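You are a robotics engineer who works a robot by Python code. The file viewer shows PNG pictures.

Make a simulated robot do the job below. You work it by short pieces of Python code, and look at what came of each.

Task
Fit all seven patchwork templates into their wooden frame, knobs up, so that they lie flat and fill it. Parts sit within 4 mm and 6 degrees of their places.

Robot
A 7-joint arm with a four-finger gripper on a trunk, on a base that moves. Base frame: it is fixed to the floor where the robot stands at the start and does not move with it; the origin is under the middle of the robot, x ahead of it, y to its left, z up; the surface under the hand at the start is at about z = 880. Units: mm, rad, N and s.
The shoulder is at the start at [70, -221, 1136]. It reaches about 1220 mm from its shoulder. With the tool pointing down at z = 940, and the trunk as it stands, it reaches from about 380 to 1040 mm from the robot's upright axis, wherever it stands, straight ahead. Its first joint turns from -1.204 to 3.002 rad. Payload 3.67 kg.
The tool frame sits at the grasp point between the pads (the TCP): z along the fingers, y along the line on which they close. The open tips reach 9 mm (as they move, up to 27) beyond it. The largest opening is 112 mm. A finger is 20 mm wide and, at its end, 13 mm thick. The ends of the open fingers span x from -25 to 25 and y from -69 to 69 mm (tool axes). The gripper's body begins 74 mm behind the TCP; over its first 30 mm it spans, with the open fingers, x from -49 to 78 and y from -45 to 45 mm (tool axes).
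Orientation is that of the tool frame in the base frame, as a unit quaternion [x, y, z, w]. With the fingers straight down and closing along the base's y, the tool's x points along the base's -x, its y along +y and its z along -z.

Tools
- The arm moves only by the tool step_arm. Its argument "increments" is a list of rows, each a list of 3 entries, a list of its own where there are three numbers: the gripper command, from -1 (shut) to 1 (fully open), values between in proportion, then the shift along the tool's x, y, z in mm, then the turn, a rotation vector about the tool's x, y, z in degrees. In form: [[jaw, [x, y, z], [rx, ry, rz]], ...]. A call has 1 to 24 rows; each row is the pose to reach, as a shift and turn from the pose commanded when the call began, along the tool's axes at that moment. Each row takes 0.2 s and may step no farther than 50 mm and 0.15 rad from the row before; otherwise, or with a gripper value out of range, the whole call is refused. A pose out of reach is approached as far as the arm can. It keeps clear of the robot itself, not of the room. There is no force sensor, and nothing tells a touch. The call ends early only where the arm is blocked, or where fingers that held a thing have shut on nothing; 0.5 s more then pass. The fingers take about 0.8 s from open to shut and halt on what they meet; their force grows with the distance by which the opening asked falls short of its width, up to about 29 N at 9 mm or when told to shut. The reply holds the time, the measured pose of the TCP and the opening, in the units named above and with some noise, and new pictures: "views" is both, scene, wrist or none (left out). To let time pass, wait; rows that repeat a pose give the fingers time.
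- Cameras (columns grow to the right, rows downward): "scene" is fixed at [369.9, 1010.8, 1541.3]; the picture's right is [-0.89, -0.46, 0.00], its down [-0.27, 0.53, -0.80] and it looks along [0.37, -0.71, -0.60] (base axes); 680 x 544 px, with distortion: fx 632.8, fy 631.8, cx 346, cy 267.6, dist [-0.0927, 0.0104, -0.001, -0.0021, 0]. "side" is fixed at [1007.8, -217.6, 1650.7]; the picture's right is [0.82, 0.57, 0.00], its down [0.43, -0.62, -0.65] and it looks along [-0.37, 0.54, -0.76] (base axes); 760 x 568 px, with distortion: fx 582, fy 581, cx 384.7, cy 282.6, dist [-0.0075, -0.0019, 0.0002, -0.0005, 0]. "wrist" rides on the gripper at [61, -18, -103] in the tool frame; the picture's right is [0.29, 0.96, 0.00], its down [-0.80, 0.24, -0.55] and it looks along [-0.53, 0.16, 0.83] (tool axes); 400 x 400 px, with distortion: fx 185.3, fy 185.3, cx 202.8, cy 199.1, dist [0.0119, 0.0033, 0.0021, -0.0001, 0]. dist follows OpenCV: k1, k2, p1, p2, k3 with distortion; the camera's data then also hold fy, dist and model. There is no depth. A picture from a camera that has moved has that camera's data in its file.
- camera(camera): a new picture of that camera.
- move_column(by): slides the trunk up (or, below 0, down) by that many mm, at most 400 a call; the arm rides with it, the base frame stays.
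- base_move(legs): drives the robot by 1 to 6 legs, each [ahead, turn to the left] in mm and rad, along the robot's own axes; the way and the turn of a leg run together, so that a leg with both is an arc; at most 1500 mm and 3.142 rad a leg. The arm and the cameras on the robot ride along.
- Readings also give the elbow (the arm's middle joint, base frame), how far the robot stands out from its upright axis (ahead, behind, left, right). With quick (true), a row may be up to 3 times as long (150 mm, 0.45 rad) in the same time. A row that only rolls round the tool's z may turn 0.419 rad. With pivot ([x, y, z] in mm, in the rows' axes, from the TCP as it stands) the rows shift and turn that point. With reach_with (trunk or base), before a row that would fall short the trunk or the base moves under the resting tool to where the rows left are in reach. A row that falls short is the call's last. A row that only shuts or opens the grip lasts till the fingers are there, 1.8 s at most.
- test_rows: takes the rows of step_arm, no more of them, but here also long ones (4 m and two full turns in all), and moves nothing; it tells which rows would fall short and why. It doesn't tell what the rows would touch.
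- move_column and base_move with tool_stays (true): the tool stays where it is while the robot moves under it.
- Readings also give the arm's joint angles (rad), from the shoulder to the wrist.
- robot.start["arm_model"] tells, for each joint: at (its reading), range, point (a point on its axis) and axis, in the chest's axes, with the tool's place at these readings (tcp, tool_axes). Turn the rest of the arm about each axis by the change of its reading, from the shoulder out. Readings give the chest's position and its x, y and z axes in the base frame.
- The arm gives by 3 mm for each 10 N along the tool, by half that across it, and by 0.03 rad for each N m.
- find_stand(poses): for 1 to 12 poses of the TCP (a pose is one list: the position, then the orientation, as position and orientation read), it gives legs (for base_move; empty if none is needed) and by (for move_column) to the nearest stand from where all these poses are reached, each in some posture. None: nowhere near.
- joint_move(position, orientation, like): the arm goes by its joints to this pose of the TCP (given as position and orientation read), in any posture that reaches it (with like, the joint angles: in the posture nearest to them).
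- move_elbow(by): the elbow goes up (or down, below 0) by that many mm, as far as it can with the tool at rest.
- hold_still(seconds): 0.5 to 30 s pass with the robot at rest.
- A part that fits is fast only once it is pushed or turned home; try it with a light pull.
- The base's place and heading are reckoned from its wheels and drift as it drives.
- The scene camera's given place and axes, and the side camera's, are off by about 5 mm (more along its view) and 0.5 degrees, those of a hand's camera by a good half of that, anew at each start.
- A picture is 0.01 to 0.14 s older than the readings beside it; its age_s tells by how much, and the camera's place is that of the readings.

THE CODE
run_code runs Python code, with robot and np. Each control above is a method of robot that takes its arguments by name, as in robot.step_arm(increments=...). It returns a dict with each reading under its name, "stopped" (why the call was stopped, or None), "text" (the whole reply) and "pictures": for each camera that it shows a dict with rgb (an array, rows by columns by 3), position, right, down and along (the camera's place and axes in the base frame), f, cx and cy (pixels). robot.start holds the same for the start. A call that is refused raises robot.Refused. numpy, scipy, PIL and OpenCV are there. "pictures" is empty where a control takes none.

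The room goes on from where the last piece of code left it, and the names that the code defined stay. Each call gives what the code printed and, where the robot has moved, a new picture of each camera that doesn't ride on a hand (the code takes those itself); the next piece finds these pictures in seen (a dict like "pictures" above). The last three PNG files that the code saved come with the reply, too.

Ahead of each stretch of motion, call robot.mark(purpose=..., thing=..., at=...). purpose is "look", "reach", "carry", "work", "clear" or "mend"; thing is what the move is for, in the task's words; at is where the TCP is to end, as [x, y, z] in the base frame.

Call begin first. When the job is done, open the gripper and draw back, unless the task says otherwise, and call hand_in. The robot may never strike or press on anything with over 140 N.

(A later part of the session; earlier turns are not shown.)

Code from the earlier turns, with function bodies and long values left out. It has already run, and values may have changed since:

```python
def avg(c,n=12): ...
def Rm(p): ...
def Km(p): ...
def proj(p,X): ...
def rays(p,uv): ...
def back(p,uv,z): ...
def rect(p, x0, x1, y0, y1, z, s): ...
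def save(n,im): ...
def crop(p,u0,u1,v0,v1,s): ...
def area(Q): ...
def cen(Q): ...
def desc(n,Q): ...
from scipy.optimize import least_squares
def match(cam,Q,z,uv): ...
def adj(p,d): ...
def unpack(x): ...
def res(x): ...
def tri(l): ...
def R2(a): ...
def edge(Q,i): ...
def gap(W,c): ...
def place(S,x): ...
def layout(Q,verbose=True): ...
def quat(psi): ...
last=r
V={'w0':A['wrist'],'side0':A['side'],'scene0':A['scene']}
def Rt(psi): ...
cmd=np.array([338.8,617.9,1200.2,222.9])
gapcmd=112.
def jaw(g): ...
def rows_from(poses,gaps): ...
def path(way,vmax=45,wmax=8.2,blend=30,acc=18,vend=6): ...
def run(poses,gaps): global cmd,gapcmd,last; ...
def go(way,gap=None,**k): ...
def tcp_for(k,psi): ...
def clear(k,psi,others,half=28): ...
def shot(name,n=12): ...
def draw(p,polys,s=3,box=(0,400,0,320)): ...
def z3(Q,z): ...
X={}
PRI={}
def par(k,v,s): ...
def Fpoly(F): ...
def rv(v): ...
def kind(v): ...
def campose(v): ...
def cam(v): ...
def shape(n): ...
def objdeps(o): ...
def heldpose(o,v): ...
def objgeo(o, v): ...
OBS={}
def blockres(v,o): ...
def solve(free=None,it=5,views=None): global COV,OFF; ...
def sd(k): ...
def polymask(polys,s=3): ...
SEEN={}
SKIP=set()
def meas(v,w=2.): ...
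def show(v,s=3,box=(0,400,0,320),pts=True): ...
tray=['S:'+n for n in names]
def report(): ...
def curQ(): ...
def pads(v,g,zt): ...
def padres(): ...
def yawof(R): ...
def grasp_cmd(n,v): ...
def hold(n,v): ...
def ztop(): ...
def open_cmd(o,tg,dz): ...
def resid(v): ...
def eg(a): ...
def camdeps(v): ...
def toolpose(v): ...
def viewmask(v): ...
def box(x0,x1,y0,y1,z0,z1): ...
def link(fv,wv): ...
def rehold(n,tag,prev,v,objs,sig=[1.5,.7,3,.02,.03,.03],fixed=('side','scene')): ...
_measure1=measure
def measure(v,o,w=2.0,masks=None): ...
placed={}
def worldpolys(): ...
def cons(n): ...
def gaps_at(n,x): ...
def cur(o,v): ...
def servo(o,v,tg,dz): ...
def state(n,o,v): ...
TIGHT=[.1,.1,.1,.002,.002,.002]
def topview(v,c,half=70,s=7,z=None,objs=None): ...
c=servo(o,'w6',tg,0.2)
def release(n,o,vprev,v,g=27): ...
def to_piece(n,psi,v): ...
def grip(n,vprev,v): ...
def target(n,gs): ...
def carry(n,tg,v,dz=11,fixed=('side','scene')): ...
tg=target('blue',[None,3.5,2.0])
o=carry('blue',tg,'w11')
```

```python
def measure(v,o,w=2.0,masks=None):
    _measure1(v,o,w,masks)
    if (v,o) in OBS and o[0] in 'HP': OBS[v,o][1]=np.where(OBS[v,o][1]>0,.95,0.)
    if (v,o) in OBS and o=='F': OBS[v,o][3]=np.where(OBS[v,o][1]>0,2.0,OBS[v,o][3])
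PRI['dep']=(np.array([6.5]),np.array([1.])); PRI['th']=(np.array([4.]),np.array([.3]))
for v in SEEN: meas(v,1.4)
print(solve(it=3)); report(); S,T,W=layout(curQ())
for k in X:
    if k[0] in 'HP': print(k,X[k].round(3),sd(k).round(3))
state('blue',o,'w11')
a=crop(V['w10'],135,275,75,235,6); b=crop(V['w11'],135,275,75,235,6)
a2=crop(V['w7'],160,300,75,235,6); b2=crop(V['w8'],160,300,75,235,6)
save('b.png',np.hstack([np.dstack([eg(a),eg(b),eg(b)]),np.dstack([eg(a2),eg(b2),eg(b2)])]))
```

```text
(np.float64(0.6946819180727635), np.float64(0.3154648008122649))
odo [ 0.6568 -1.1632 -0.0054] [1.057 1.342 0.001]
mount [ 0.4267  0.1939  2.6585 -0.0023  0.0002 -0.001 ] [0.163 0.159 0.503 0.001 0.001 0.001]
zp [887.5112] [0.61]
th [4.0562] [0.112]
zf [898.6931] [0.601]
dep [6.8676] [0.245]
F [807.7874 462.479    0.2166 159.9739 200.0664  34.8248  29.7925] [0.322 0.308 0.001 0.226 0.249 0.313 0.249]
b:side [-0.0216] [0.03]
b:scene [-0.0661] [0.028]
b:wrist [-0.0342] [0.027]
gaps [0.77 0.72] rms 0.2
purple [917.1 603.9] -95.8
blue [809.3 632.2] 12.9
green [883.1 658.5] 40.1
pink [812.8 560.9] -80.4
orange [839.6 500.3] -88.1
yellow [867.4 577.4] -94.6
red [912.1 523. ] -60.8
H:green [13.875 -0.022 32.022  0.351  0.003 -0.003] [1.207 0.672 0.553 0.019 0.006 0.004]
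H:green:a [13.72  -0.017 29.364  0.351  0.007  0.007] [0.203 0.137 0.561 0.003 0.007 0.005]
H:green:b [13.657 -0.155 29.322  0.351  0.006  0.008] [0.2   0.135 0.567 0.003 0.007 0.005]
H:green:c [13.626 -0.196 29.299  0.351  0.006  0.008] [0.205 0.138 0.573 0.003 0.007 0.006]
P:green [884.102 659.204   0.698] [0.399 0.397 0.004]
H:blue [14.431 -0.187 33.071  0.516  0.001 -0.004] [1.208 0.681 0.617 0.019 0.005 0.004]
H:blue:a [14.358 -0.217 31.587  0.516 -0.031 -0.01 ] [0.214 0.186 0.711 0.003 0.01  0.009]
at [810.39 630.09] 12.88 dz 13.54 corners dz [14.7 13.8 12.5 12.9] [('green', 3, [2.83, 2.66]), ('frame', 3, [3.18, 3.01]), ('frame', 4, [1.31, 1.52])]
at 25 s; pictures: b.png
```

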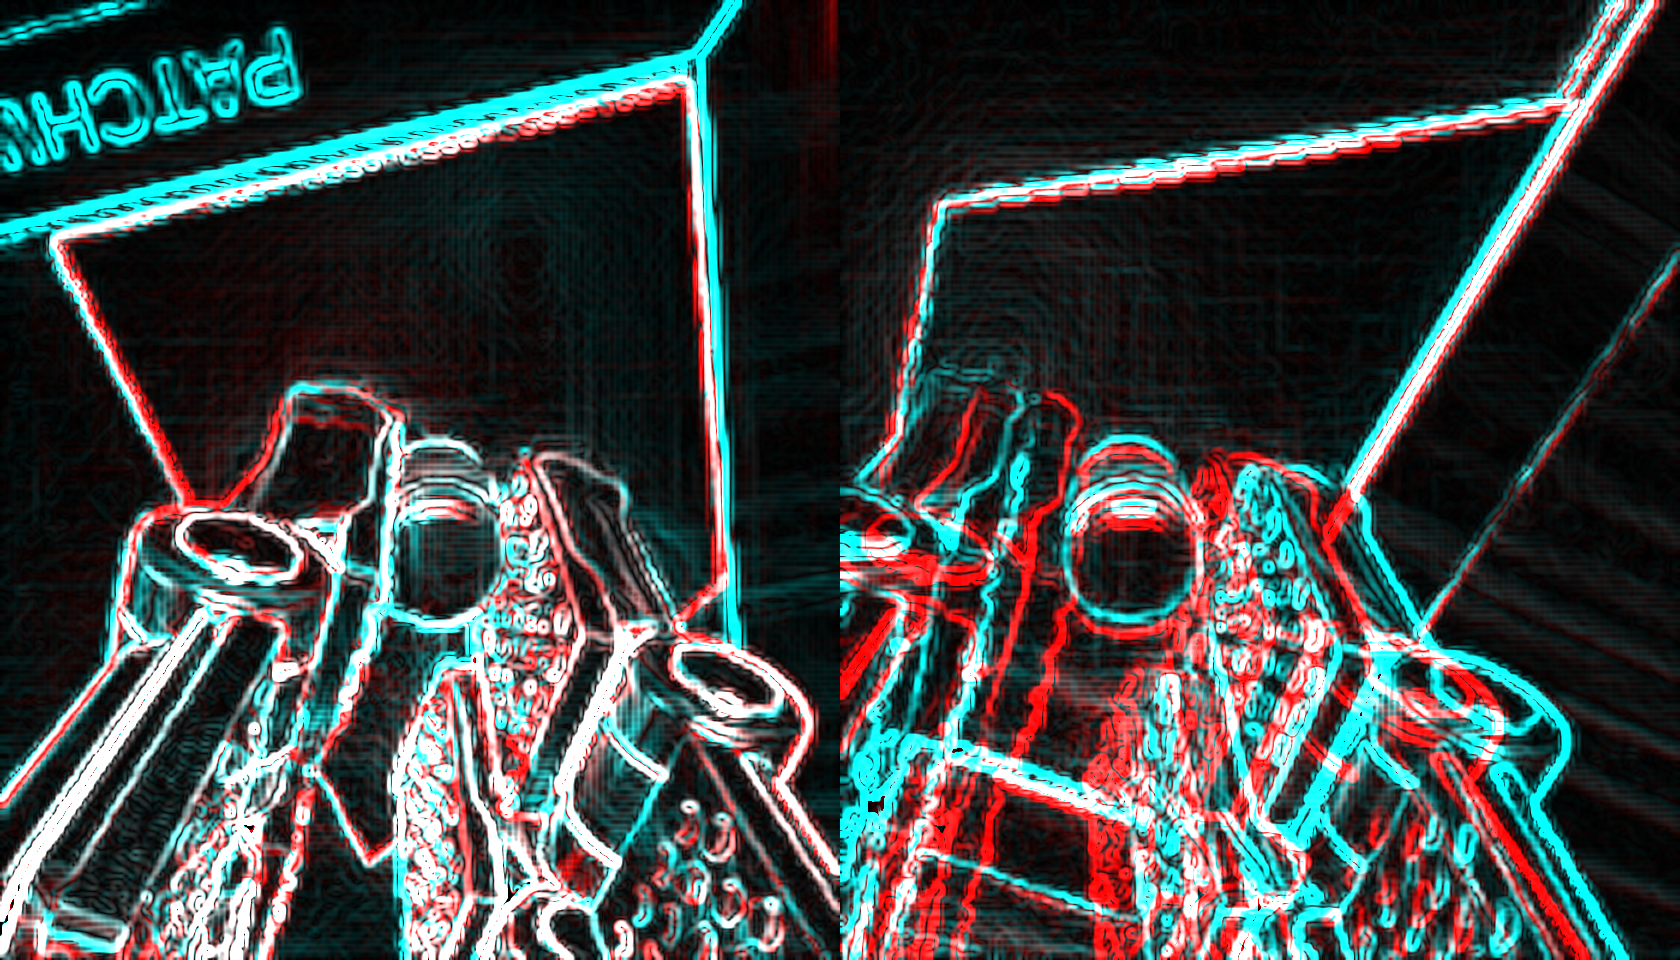

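```python
PRI['dep']=(np.array([7.]),np.array([.1])); PRI['th']=(np.array([4.]),np.array([.05]))
o=rehold('blue','a','H:blue','w11',['F','P:green'],sig=[.3,.3,.5,.01,.006,.006]); state('blue',o,'w11')
def step(n,o,vprev,v,tg,dz,tag,fixed=('side','scene'),sig=TIGHT):
    c=servo(o,vprev,tg,dz); d=c-cmd; print('step',d.round(2))
    if d[2]<-6: ps=[cmd+d*[.8,.8,.3,.8],cmd+d*[1,1,.6,1],cmd+d*[1,1,.85,1],c]
    else: ps=[cmd+d*.55,c]
    run(np.array(ps),[7]*len(ps)); shot(v)
    o=rehold(n,tag,o,v,['F']+list(placed.values()),sig=sig,fixed=fixed); state(n,o,v); return o
o=step('blue',o,'w11','w12',target('blue',[None,3.2,1.9]),1.2,'b')
save('a.png',topview('w12',[825,635]))
```

```text
(np.float64(0.713941393224823), np.float64(0.32662279906213243)) H:blue:a [13.96 -0.24 32.02] [29.83 -0.64 -0.58] sd [0.371 0.268 0.642 0.003 0.006 0.006] off [-0.85  0.22  0.12] dv [ 0.8971  0.0491  0.1369  0.0007  0.0005 -0.0009]
at [810.86 629.67] 13.14 dz 13.22 corners dz [13.4 13.6 13.  12.8] [('green', 3, [2.91, 2.37]), ('frame', 3, [3.65, 3.75]), ('frame', 4, [1.53, 2.01])]
step [  0.01   0.38 -12.02  -0.35]
t 26.2 cmd [825.19 625.85 928.76 162.84] read [823.9, 628.8, 927.6] [0.149, 0.989, 0.002, 0.0] gap 15.7 q [2.201, 0.197, 0.497, 1.473, -0.653, -0.93, 1.639] chest z 1135.9
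(np.float64(0.6992873381327543), np.float64(0.31723441590482004)) H:blue:b [14.1  -0.25 31.8 ] [29.81 -0.66 -0.59] sd [0.367 0.27  0.617 0.003 0.006 0.006] off [-1.38  1.12 -0.28] dv [-0.3448  1.0328 -0.223   0.0007  0.0004  0.0004]
at [810.32 631.03] 12.58 dz 0.89 corners dz [1.1 1.4 0.6 0.3] [('green', 3, [2.07, 2.15]), ('frame', 3, [2.25, 1.8]), ('frame', 4, [1.62, 1.44])]
at 26 s; pictures: scene, side, a.png
```

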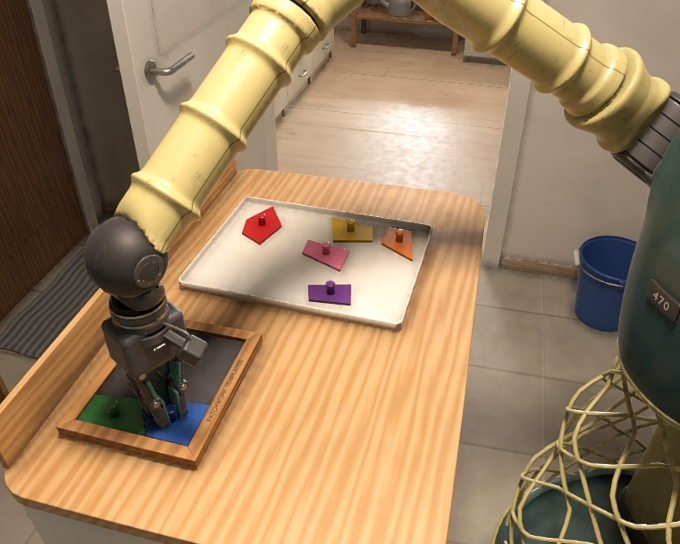

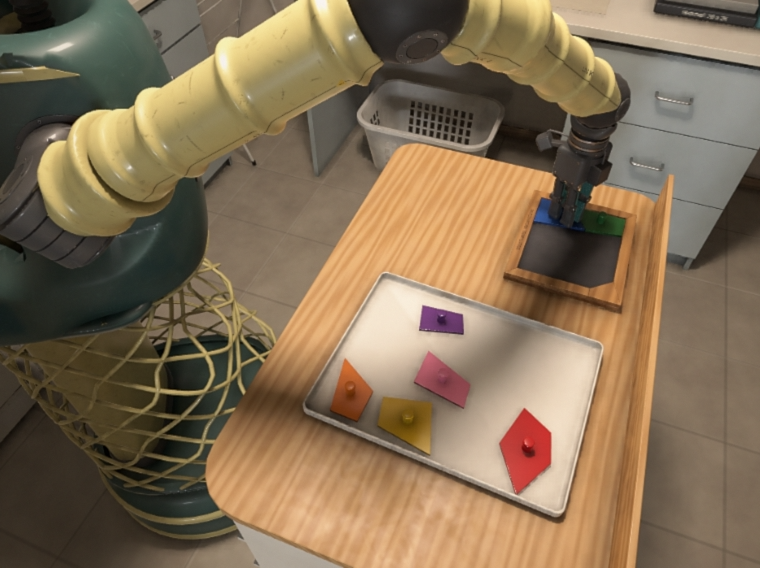

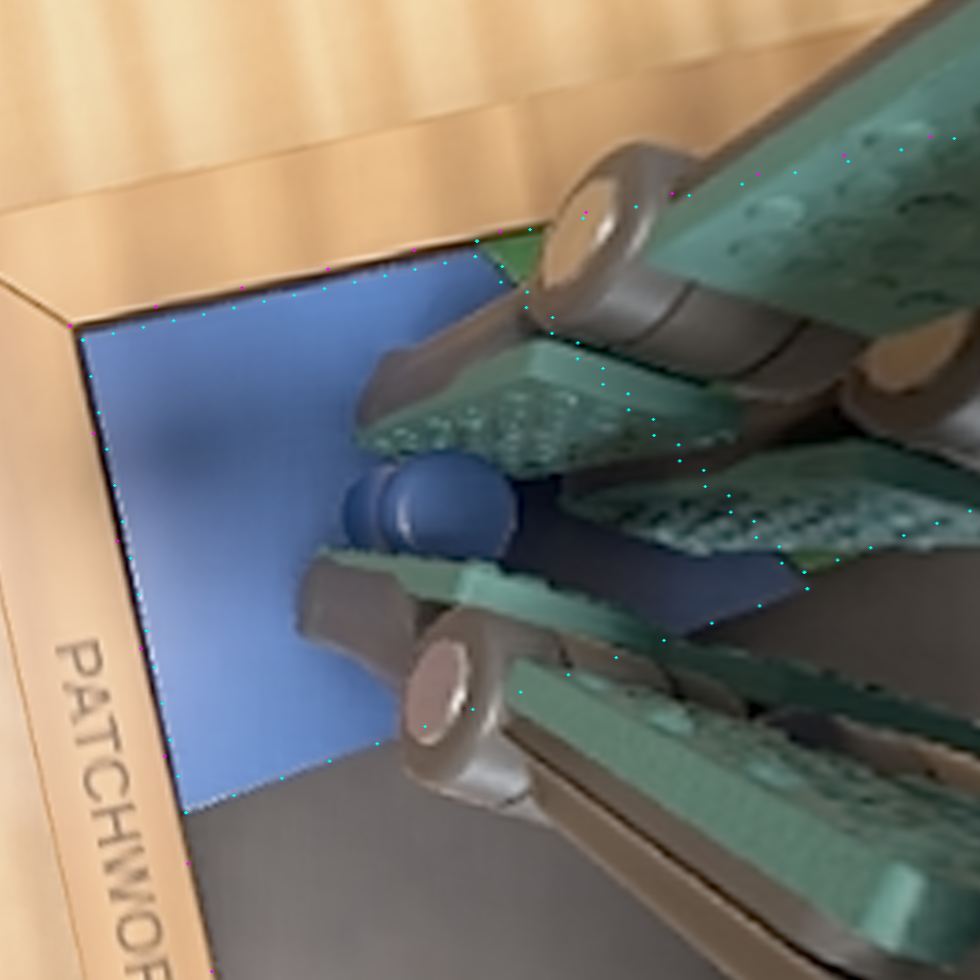

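```python
o=step('blue',o,'w12','w13',target('blue',[None,0.15,0.15]),0.0,'c')
save('a.png',topview('w13',[825,635]))
```

```text
step [-1.74  1.61 -0.89  0.2 ]
t 26.8 cmd [823.45 627.46 927.86 163.04] read [821.6, 629.2, 927.5] [0.149, 0.989, 0.002, 0.0] gap 15.7 q [2.201, 0.195, 0.497, 1.471, -0.651, -0.929, 1.639] chest z 1135.9
(np.float64(0.6849850416726644), np.float64(0.30295449299986565)) H:blue:c [14.13 -0.24 31.77] [29.83 -0.63 -0.62] sd [0.369 0.276 0.605 0.003 0.007 0.006] off [-0.6   0.35 -0.22] dv [ 0.7728  0.346   0.1575  0.0001 -0.     -0.0003]
at [809.27 631.89] 12.65 dz 0.14 corners dz [ 0.3  0.6 -0.1 -0.4] [('green', 3, [2.15, 2.13]), ('frame', 3, [1.14, 0.76]), ('frame', 4, [0.84, 0.74])]
at 27 s; pictures: scene, side, a.png
```

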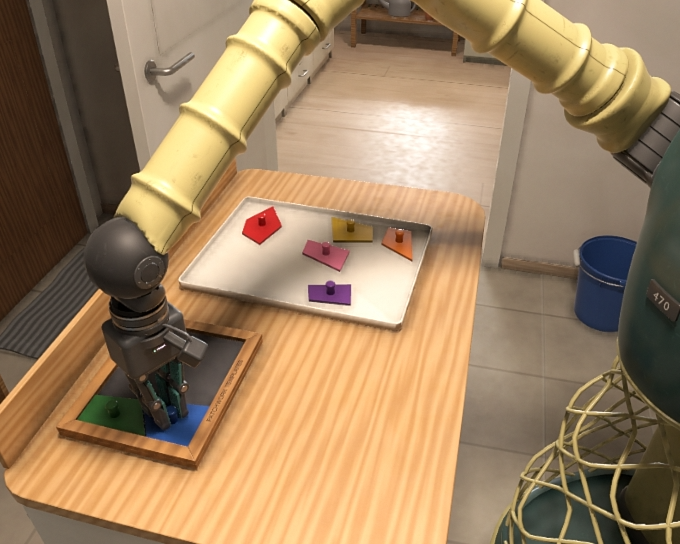

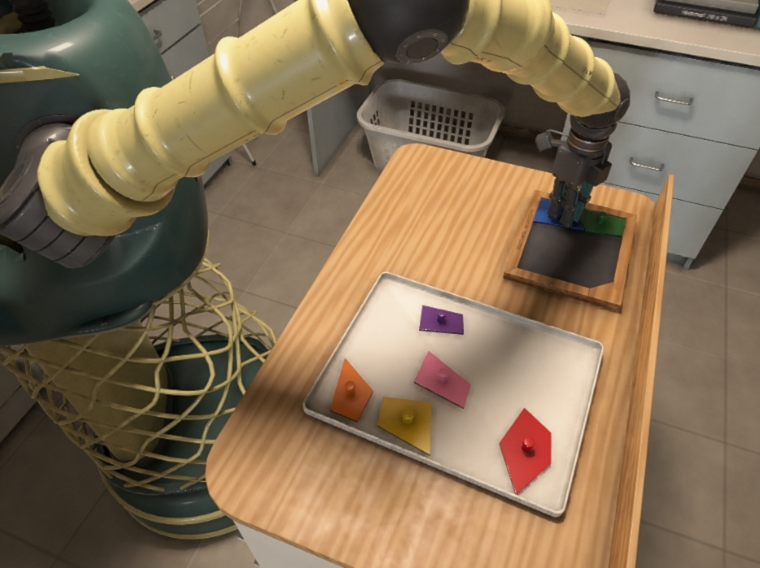

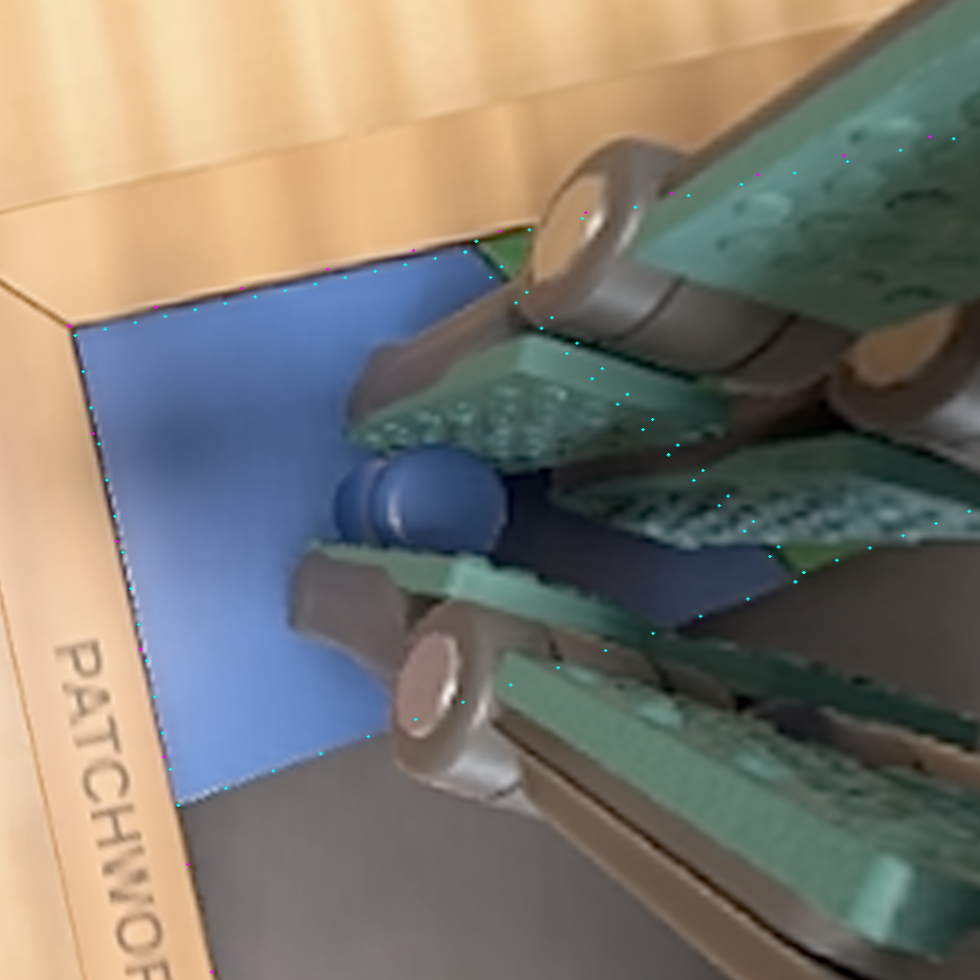

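```python
o=step('blue',o,'w13','w14',target('blue',[None,0.15,0.2]),0.0,'d')
save('a.png',topview('w14',[825,635]))
```

```text
step [-0.75  0.71 -0.14  0.13]
t 27.4 cmd [822.71 628.16 927.72 163.17] read [821.5, 628.9, 927.1] [0.145, 0.989, 0.002, 0.0] gap 15.7 q [2.201, 0.197, 0.497, 1.475, -0.653, -0.927, 1.634] chest z 1136.0
(np.float64(0.6713062253004715), np.float64(0.2893905930169756)) H:blue:d [14.19 -0.24 31.66] [29.81 -0.65 -0.62] sd [0.374 0.282 0.599 0.003 0.007 0.006] off [-0.08 -0.56 -0.44] dv [-0.2289  0.786   0.5805  0.0004  0.0002 -0.001 ]
at [809.01 631.57] 13.11 dz -0.11 corners dz [ 0.1  0.5 -0.4 -0.7] [('green', 3, [2.65, 2.1]), ('frame', 3, [1.16, 1.23]), ('frame', 4, [0.26, 0.7])]
at 27 s; pictures: scene, side, a.png
```

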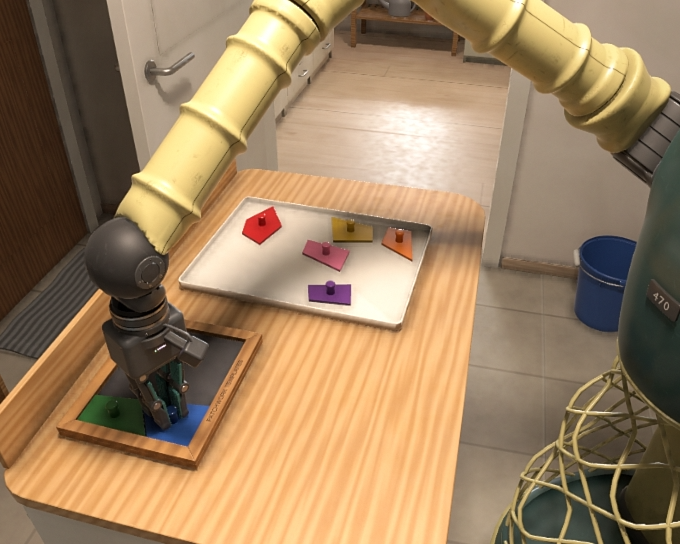

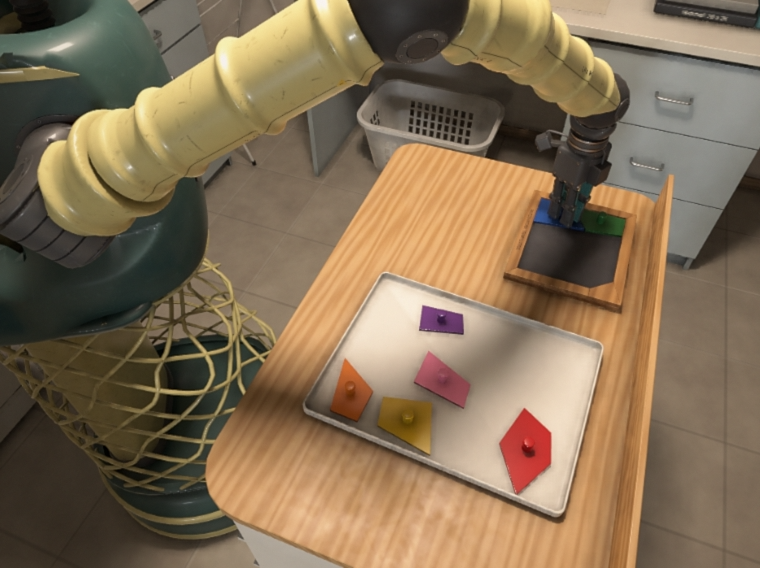

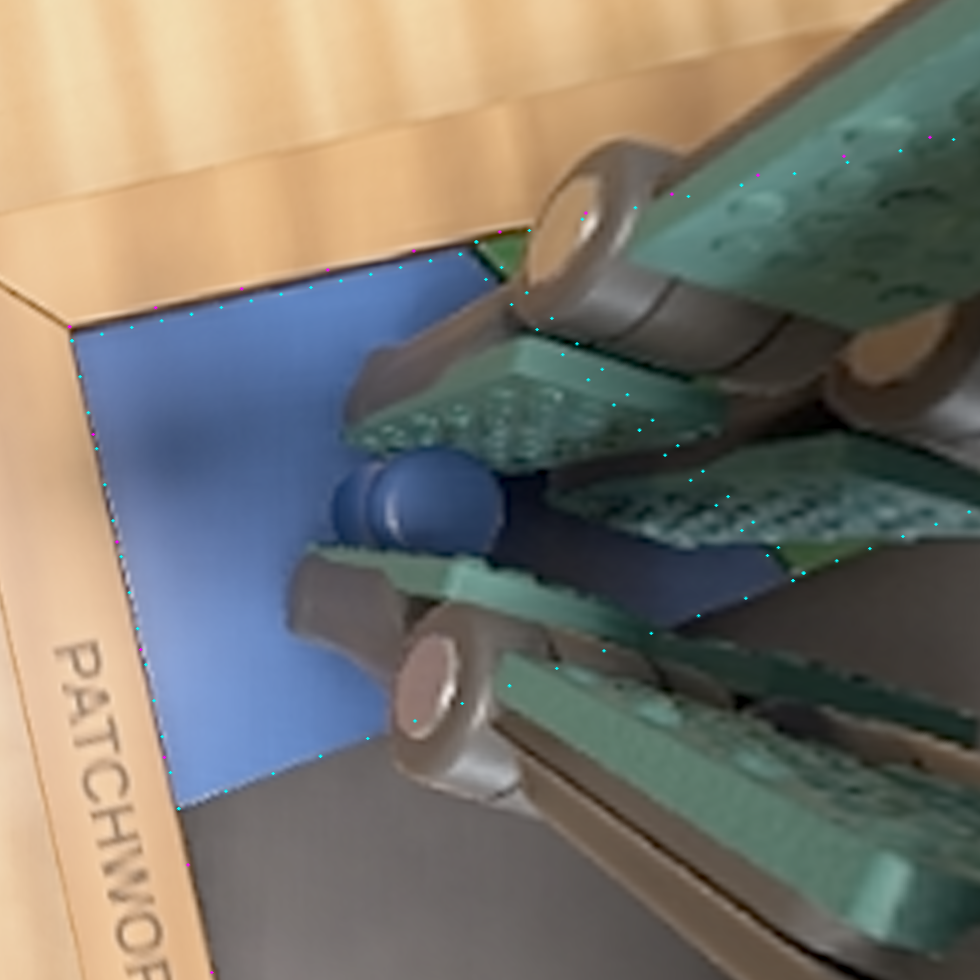

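```python
o=step('blue',o,'w14','w15',target('blue',[None,0.0,0.4]),0.0,'e')
save('a.png',topview('w15',[825,635]))
```

```text
step [-0.35  1.02  0.11 -0.33]
t 27.9 cmd [822.36 629.19 927.83 162.85] read [821.5, 629.5, 927.5] [0.148, 0.989, 0.0, 0.0] gap 15.7 q [2.199, 0.194, 0.497, 1.47, -0.649, -0.932, 1.635] chest z 1136.0
(np.float64(0.6577802281753931), np.float64(0.2686736227045002)) H:blue:e [14.19 -0.24 31.65] [29.82 -0.64 -0.64] sd [0.38  0.289 0.596 0.003 0.007 0.006] off [ 0.37 -1.09 -0.19] dv [ 0.5819 -0.1303  0.2132 -0.      0.0001  0.0005]
at [809.1 632.1] 12.87 dz 0.3 corners dz [ 0.5  0.9 -0.  -0.3] [('green', 3, [2.12, 1.83]), ('frame', 3, [0.77, 0.6]), ('frame', 4, [0.64, 0.8])]
at 28 s; pictures: scene, side, a.png
```

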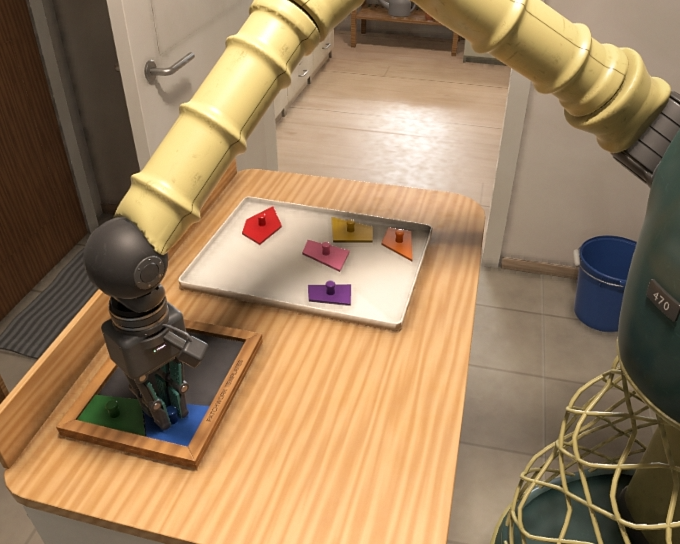

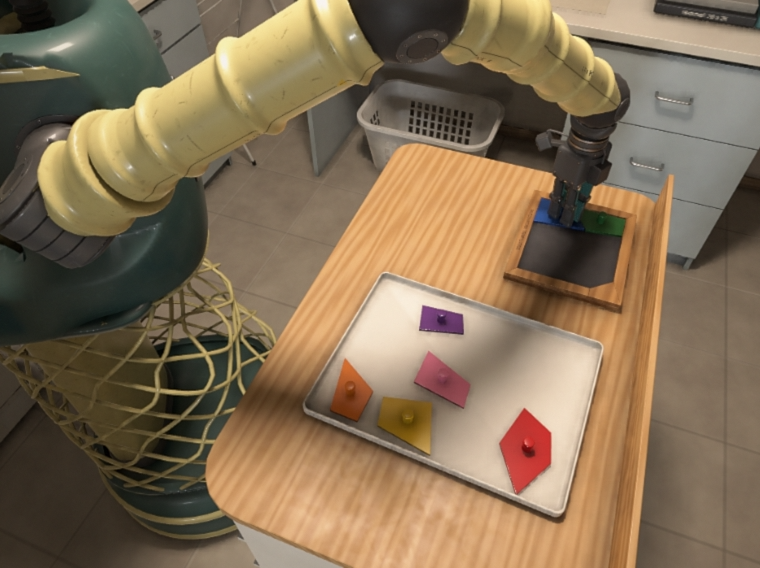

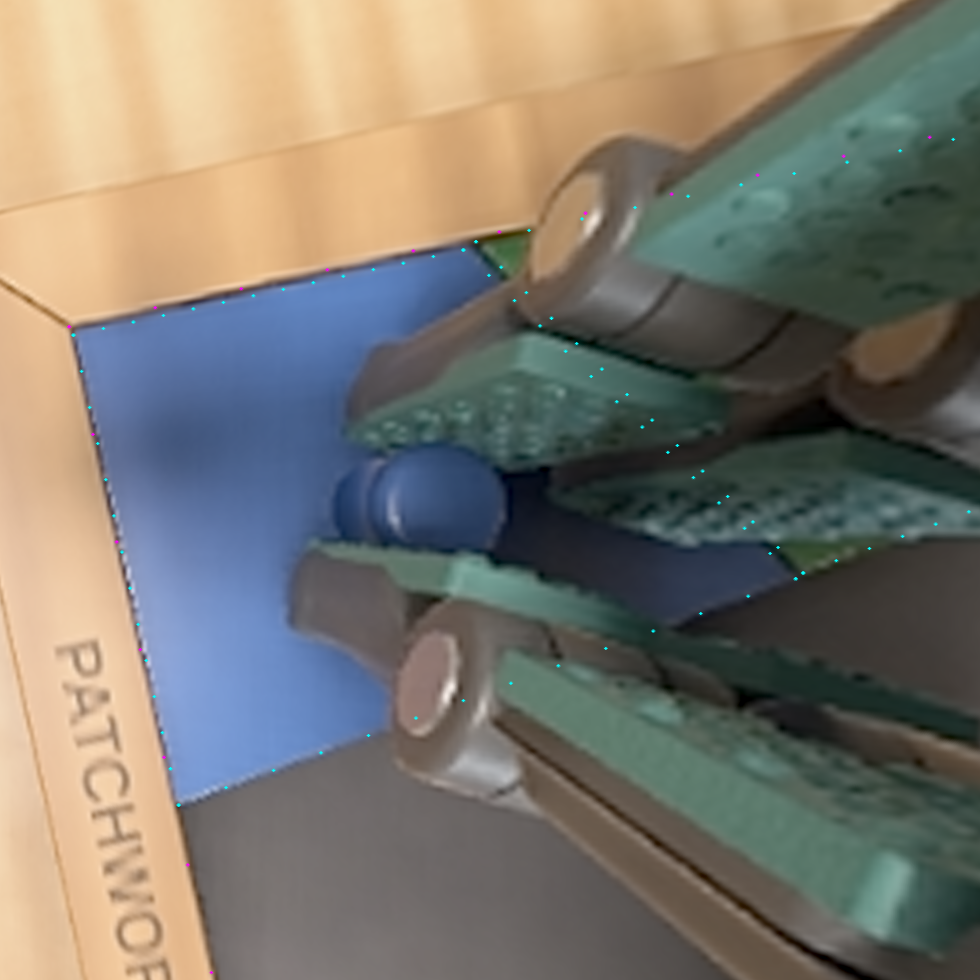

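```python
release('blue',o,'w15','w16')
save('a.png',topview('w16',[825,635]))
to_piece('red',275,'w17')
save('b.png',show('w17'))
```

```text
t 28.5 cmd [822.36 629.19 927.83 162.85] read [822.7, 629.3, 926.8] [0.148, 0.989, 0.0, -0.001] gap 27.3 q [2.197, 0.194, 0.499, 1.466, -0.648, -0.934, 1.634] chest z 1135.9
released blue [808.983 632.407   0.225] [('green', 3, [1.92, 1.63]), ('frame', 3, [0.41, 0.26]), ('frame', 4, [0.64, 0.81])]
t 32.9 cmd [964.31 189.19 948.   275.  ] read [964.8, 190.3, 946.8] [0.737, -0.676, 0.0, -0.001] gap 27.3 q [2.553, 1.124, 0.387, 1.859, -1.276, -1.241, -0.456] chest z 1135.6
(np.float64(0.6577865488021948), np.float64(0.26815986577349504))
knob in tool [13.58  1.11 59.36] off [ 1.24 -1.09 -1.05]
at 33 s; pictures: scene, side, a.png, b.png
```

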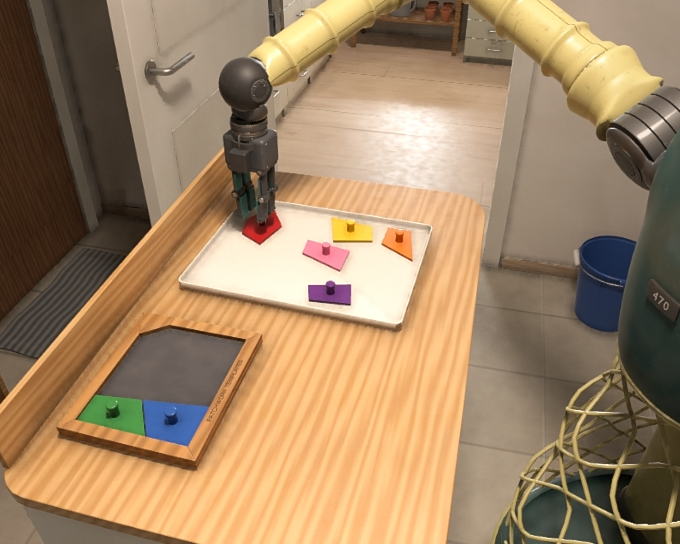

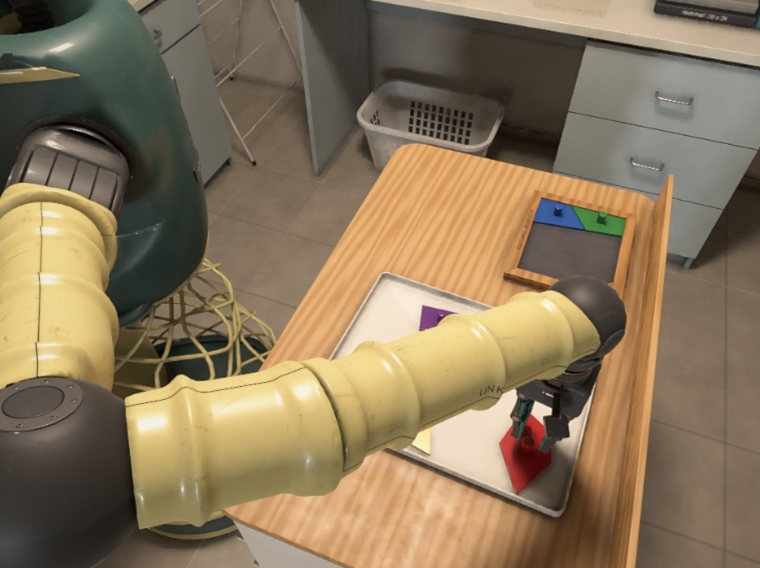

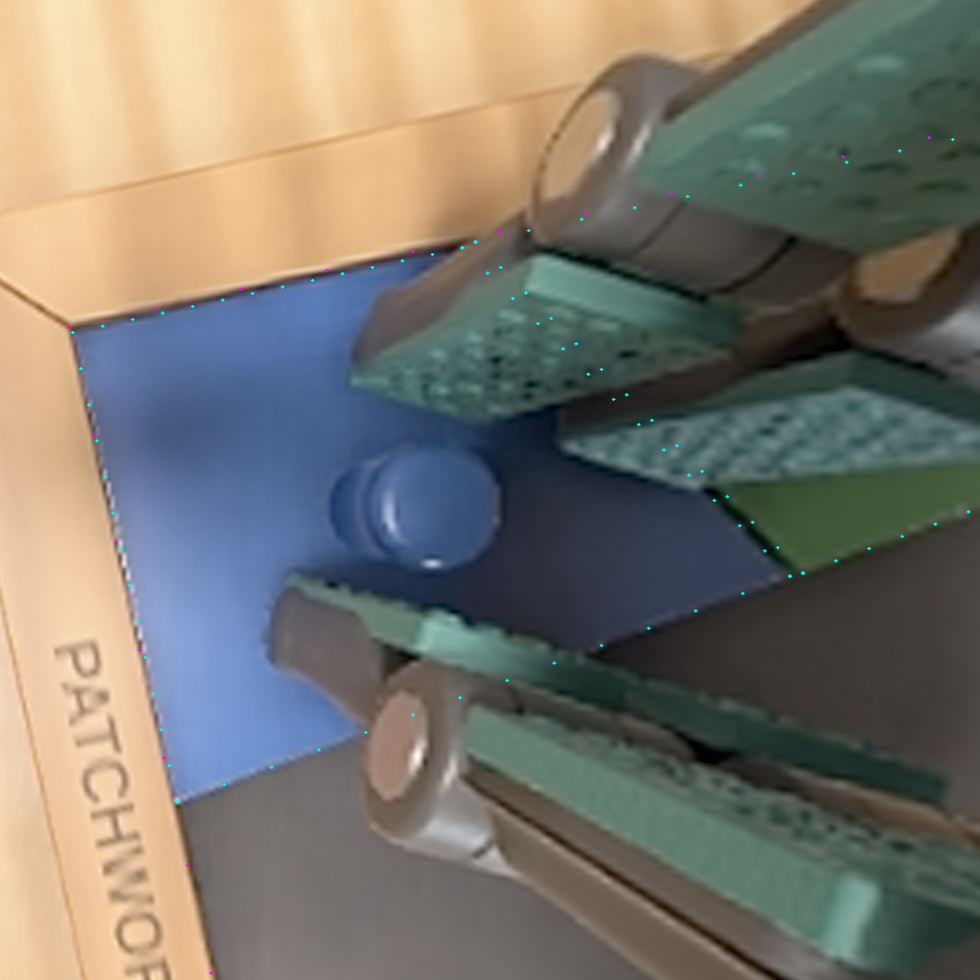

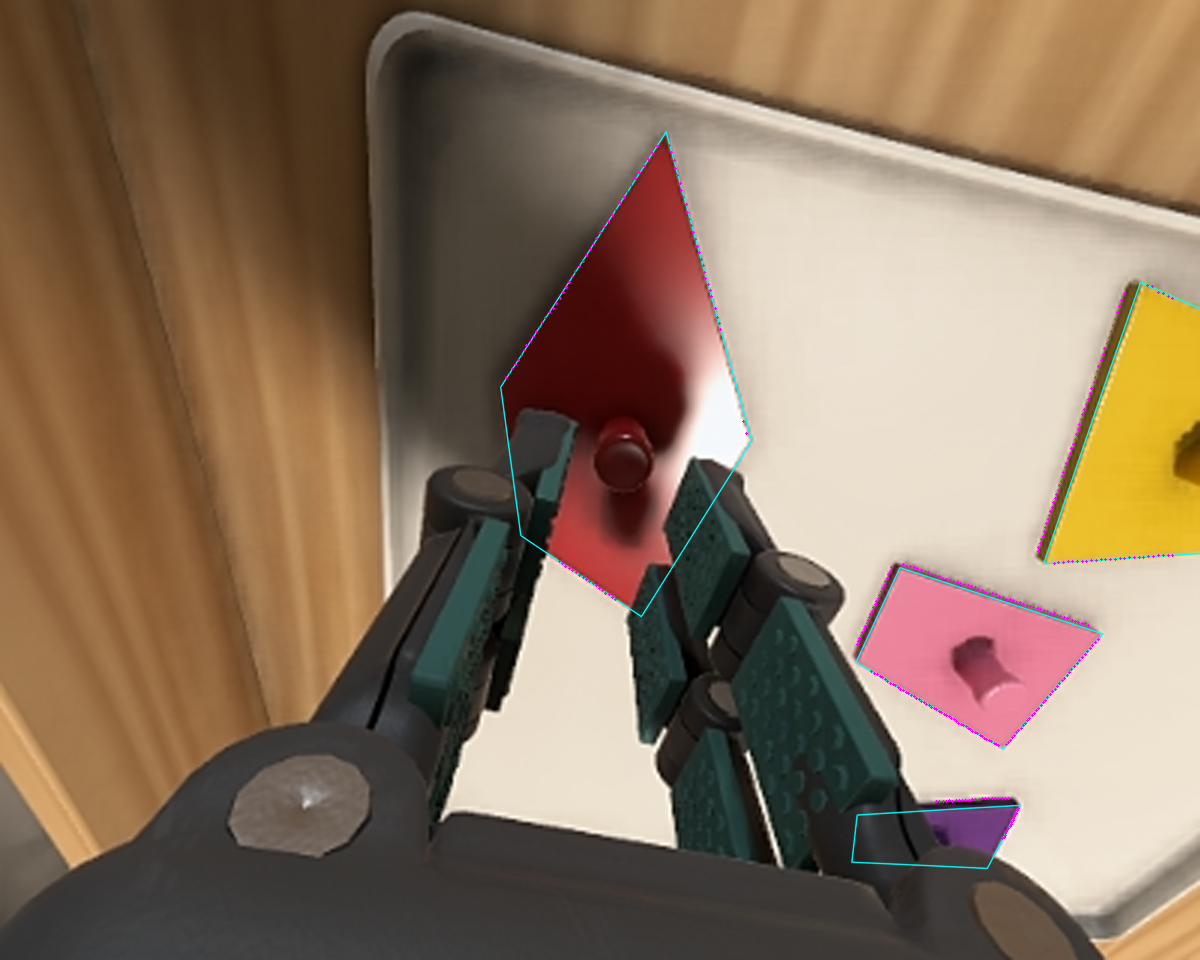

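```python
V['scene17']=avg('scene',4); SEEN['scene17']=['F']+list(placed.values()); meas('scene17',1.5); resid('scene17'); print(last['elbow'])
grip('red','w17','w18')
print(cons('red')); tg=target('red',[2.5,None,2.5]); print(gaps_at('red',tg))
o=carry('red',tg,'w19')
for v in ['w19','side19','scene19']: resid(v)
save('a.png',show('w19'))
def cmp(v1,v2):
    a=crop(V[v1],125,295,40,240,5); b=crop(V[v2],125,295,40,240,5); return np.dstack([eg(a),eg(b),eg(b)])*.8
save('b.png',cmp('w18','w19'))
save('c.png',np.hstack([show('scene19',5,(55,270,280,470)),show('side19',5,(500,640,130,320))]))
```

```text
F [0 0 0 0 1 1 1 1 2 2 2 2 4 4] [0 0 1 1 0 0 1 1 0 0 1 1 0 0] [-0.03 -0.03  0.25  0.23 -0.1  -0.11  0.06  0.03 -0.21  0.03  0.18  0.42  0.01 -0.06]
P:green [0 0] [0. 0.] [-0.01  0.04]
P:blue [0 0] [0. 0.] [-0.04 -0.04]
[766.1, -222.0, 1312.1]
t 34.3 cmd [963.12 190.51 920.63 275.  ] read [963.9, 191.8, 919.7] [0.737, -0.676, 0.0, 0.0] gap 15.8 q [2.517, 1.119, 0.372, 1.862, -1.292, -1.192, -0.449] chest z 1135.6
(np.float64(0.6507200379424245), np.float64(0.26981678705028467)) H:red [13.7   0.05 31.56] [-95.01   0.08   0.04] off [ 1.06 -2.08 -1.27]
[('red', 1, 'frame', 0), ('red', 2, 'frame', 1), ('red', 3, 'frame', 2)]
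[('frame', 0, [2.35, 2.65]), ('frame', 1, [3.67, 3.54]), ('frame', 2, [2.64, 2.36])]
t 37.3 cmd [920.8  532.05 938.51 214.24] read [922.2, 533.0, 937.5] [-0.294, 0.956, -0.001, 0.002] gap 15.8 q [2.173, 0.457, 0.579, 1.478, -0.876, -1.045, 0.7] chest z 1136.1
(np.float64(0.6483198349993811), np.float64(0.2747732762207904)) H:red:a [13.84 -0.1  31.69] [-95.28   0.53   0.82] sd [0.179 0.157 0.526 0.003 0.009 0.005] off [-0.27  0.04 -0.31] dv [-0.6038  0.7581 -0.0999  0.0004 -0.0002 -0.0007]
at [909.3 524.1] -60.97 dz 10.57 corners dz [10.9 11.4 10.5 10.  10. ] [('frame', 0, [2.51, 2.18]), ('frame', 1, [3.76, 3.48]), ('frame', 2, [2.97, 2.5])]
F [0 0 3 3 4 4 4 4] [0 0 0 0 0 0 1 1] [-0.06 -0.07  0.01 -0.04  0.02  0.03  0.26  0.14]
P:green [0 0] [0.95 0.95] [-0.01 -0.03]
P:blue [0 0] [0.95 0.95] [0.22 0.09]
H:red:a [0 0 1 1 3 3 4 4] [0. 0. 0. 0. 0. 0. 0. 0.] [ 0.12 -0.18 -0.19  0.2   0.06 -0.05 -0.04  0.01]
F [0 0 4 4] [0 0 0 0] [ 0.   -0.03 -0.05 -0.07]
P:blue [0 0] [0.95 0.95] [0.34 0.33]
H:red:a [0 0] [0. 0.] [0.07 0.16]
F [0 0 0 0 2 2 2 2 4 4] [0 0 1 1 0 0 1 1 0 0] [-0.02  0.05  0.3   0.2  -0.12  0.08  0.2   0.61  0.02 -0.07]
P:green [0 0] [0. 0.] [-0.01  0.03]
P:blue [0 0] [0. 0.] [-0.   -0.02]
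H:red:a [1 1 3 3 4 4] [0.   0.   0.   0.   0.95 0.95] [-0.12  0.12 -0.28  0.14 -0.02 -0.04]
at 37 s; pictures: scene, side, a.png, b.png, c.png
```

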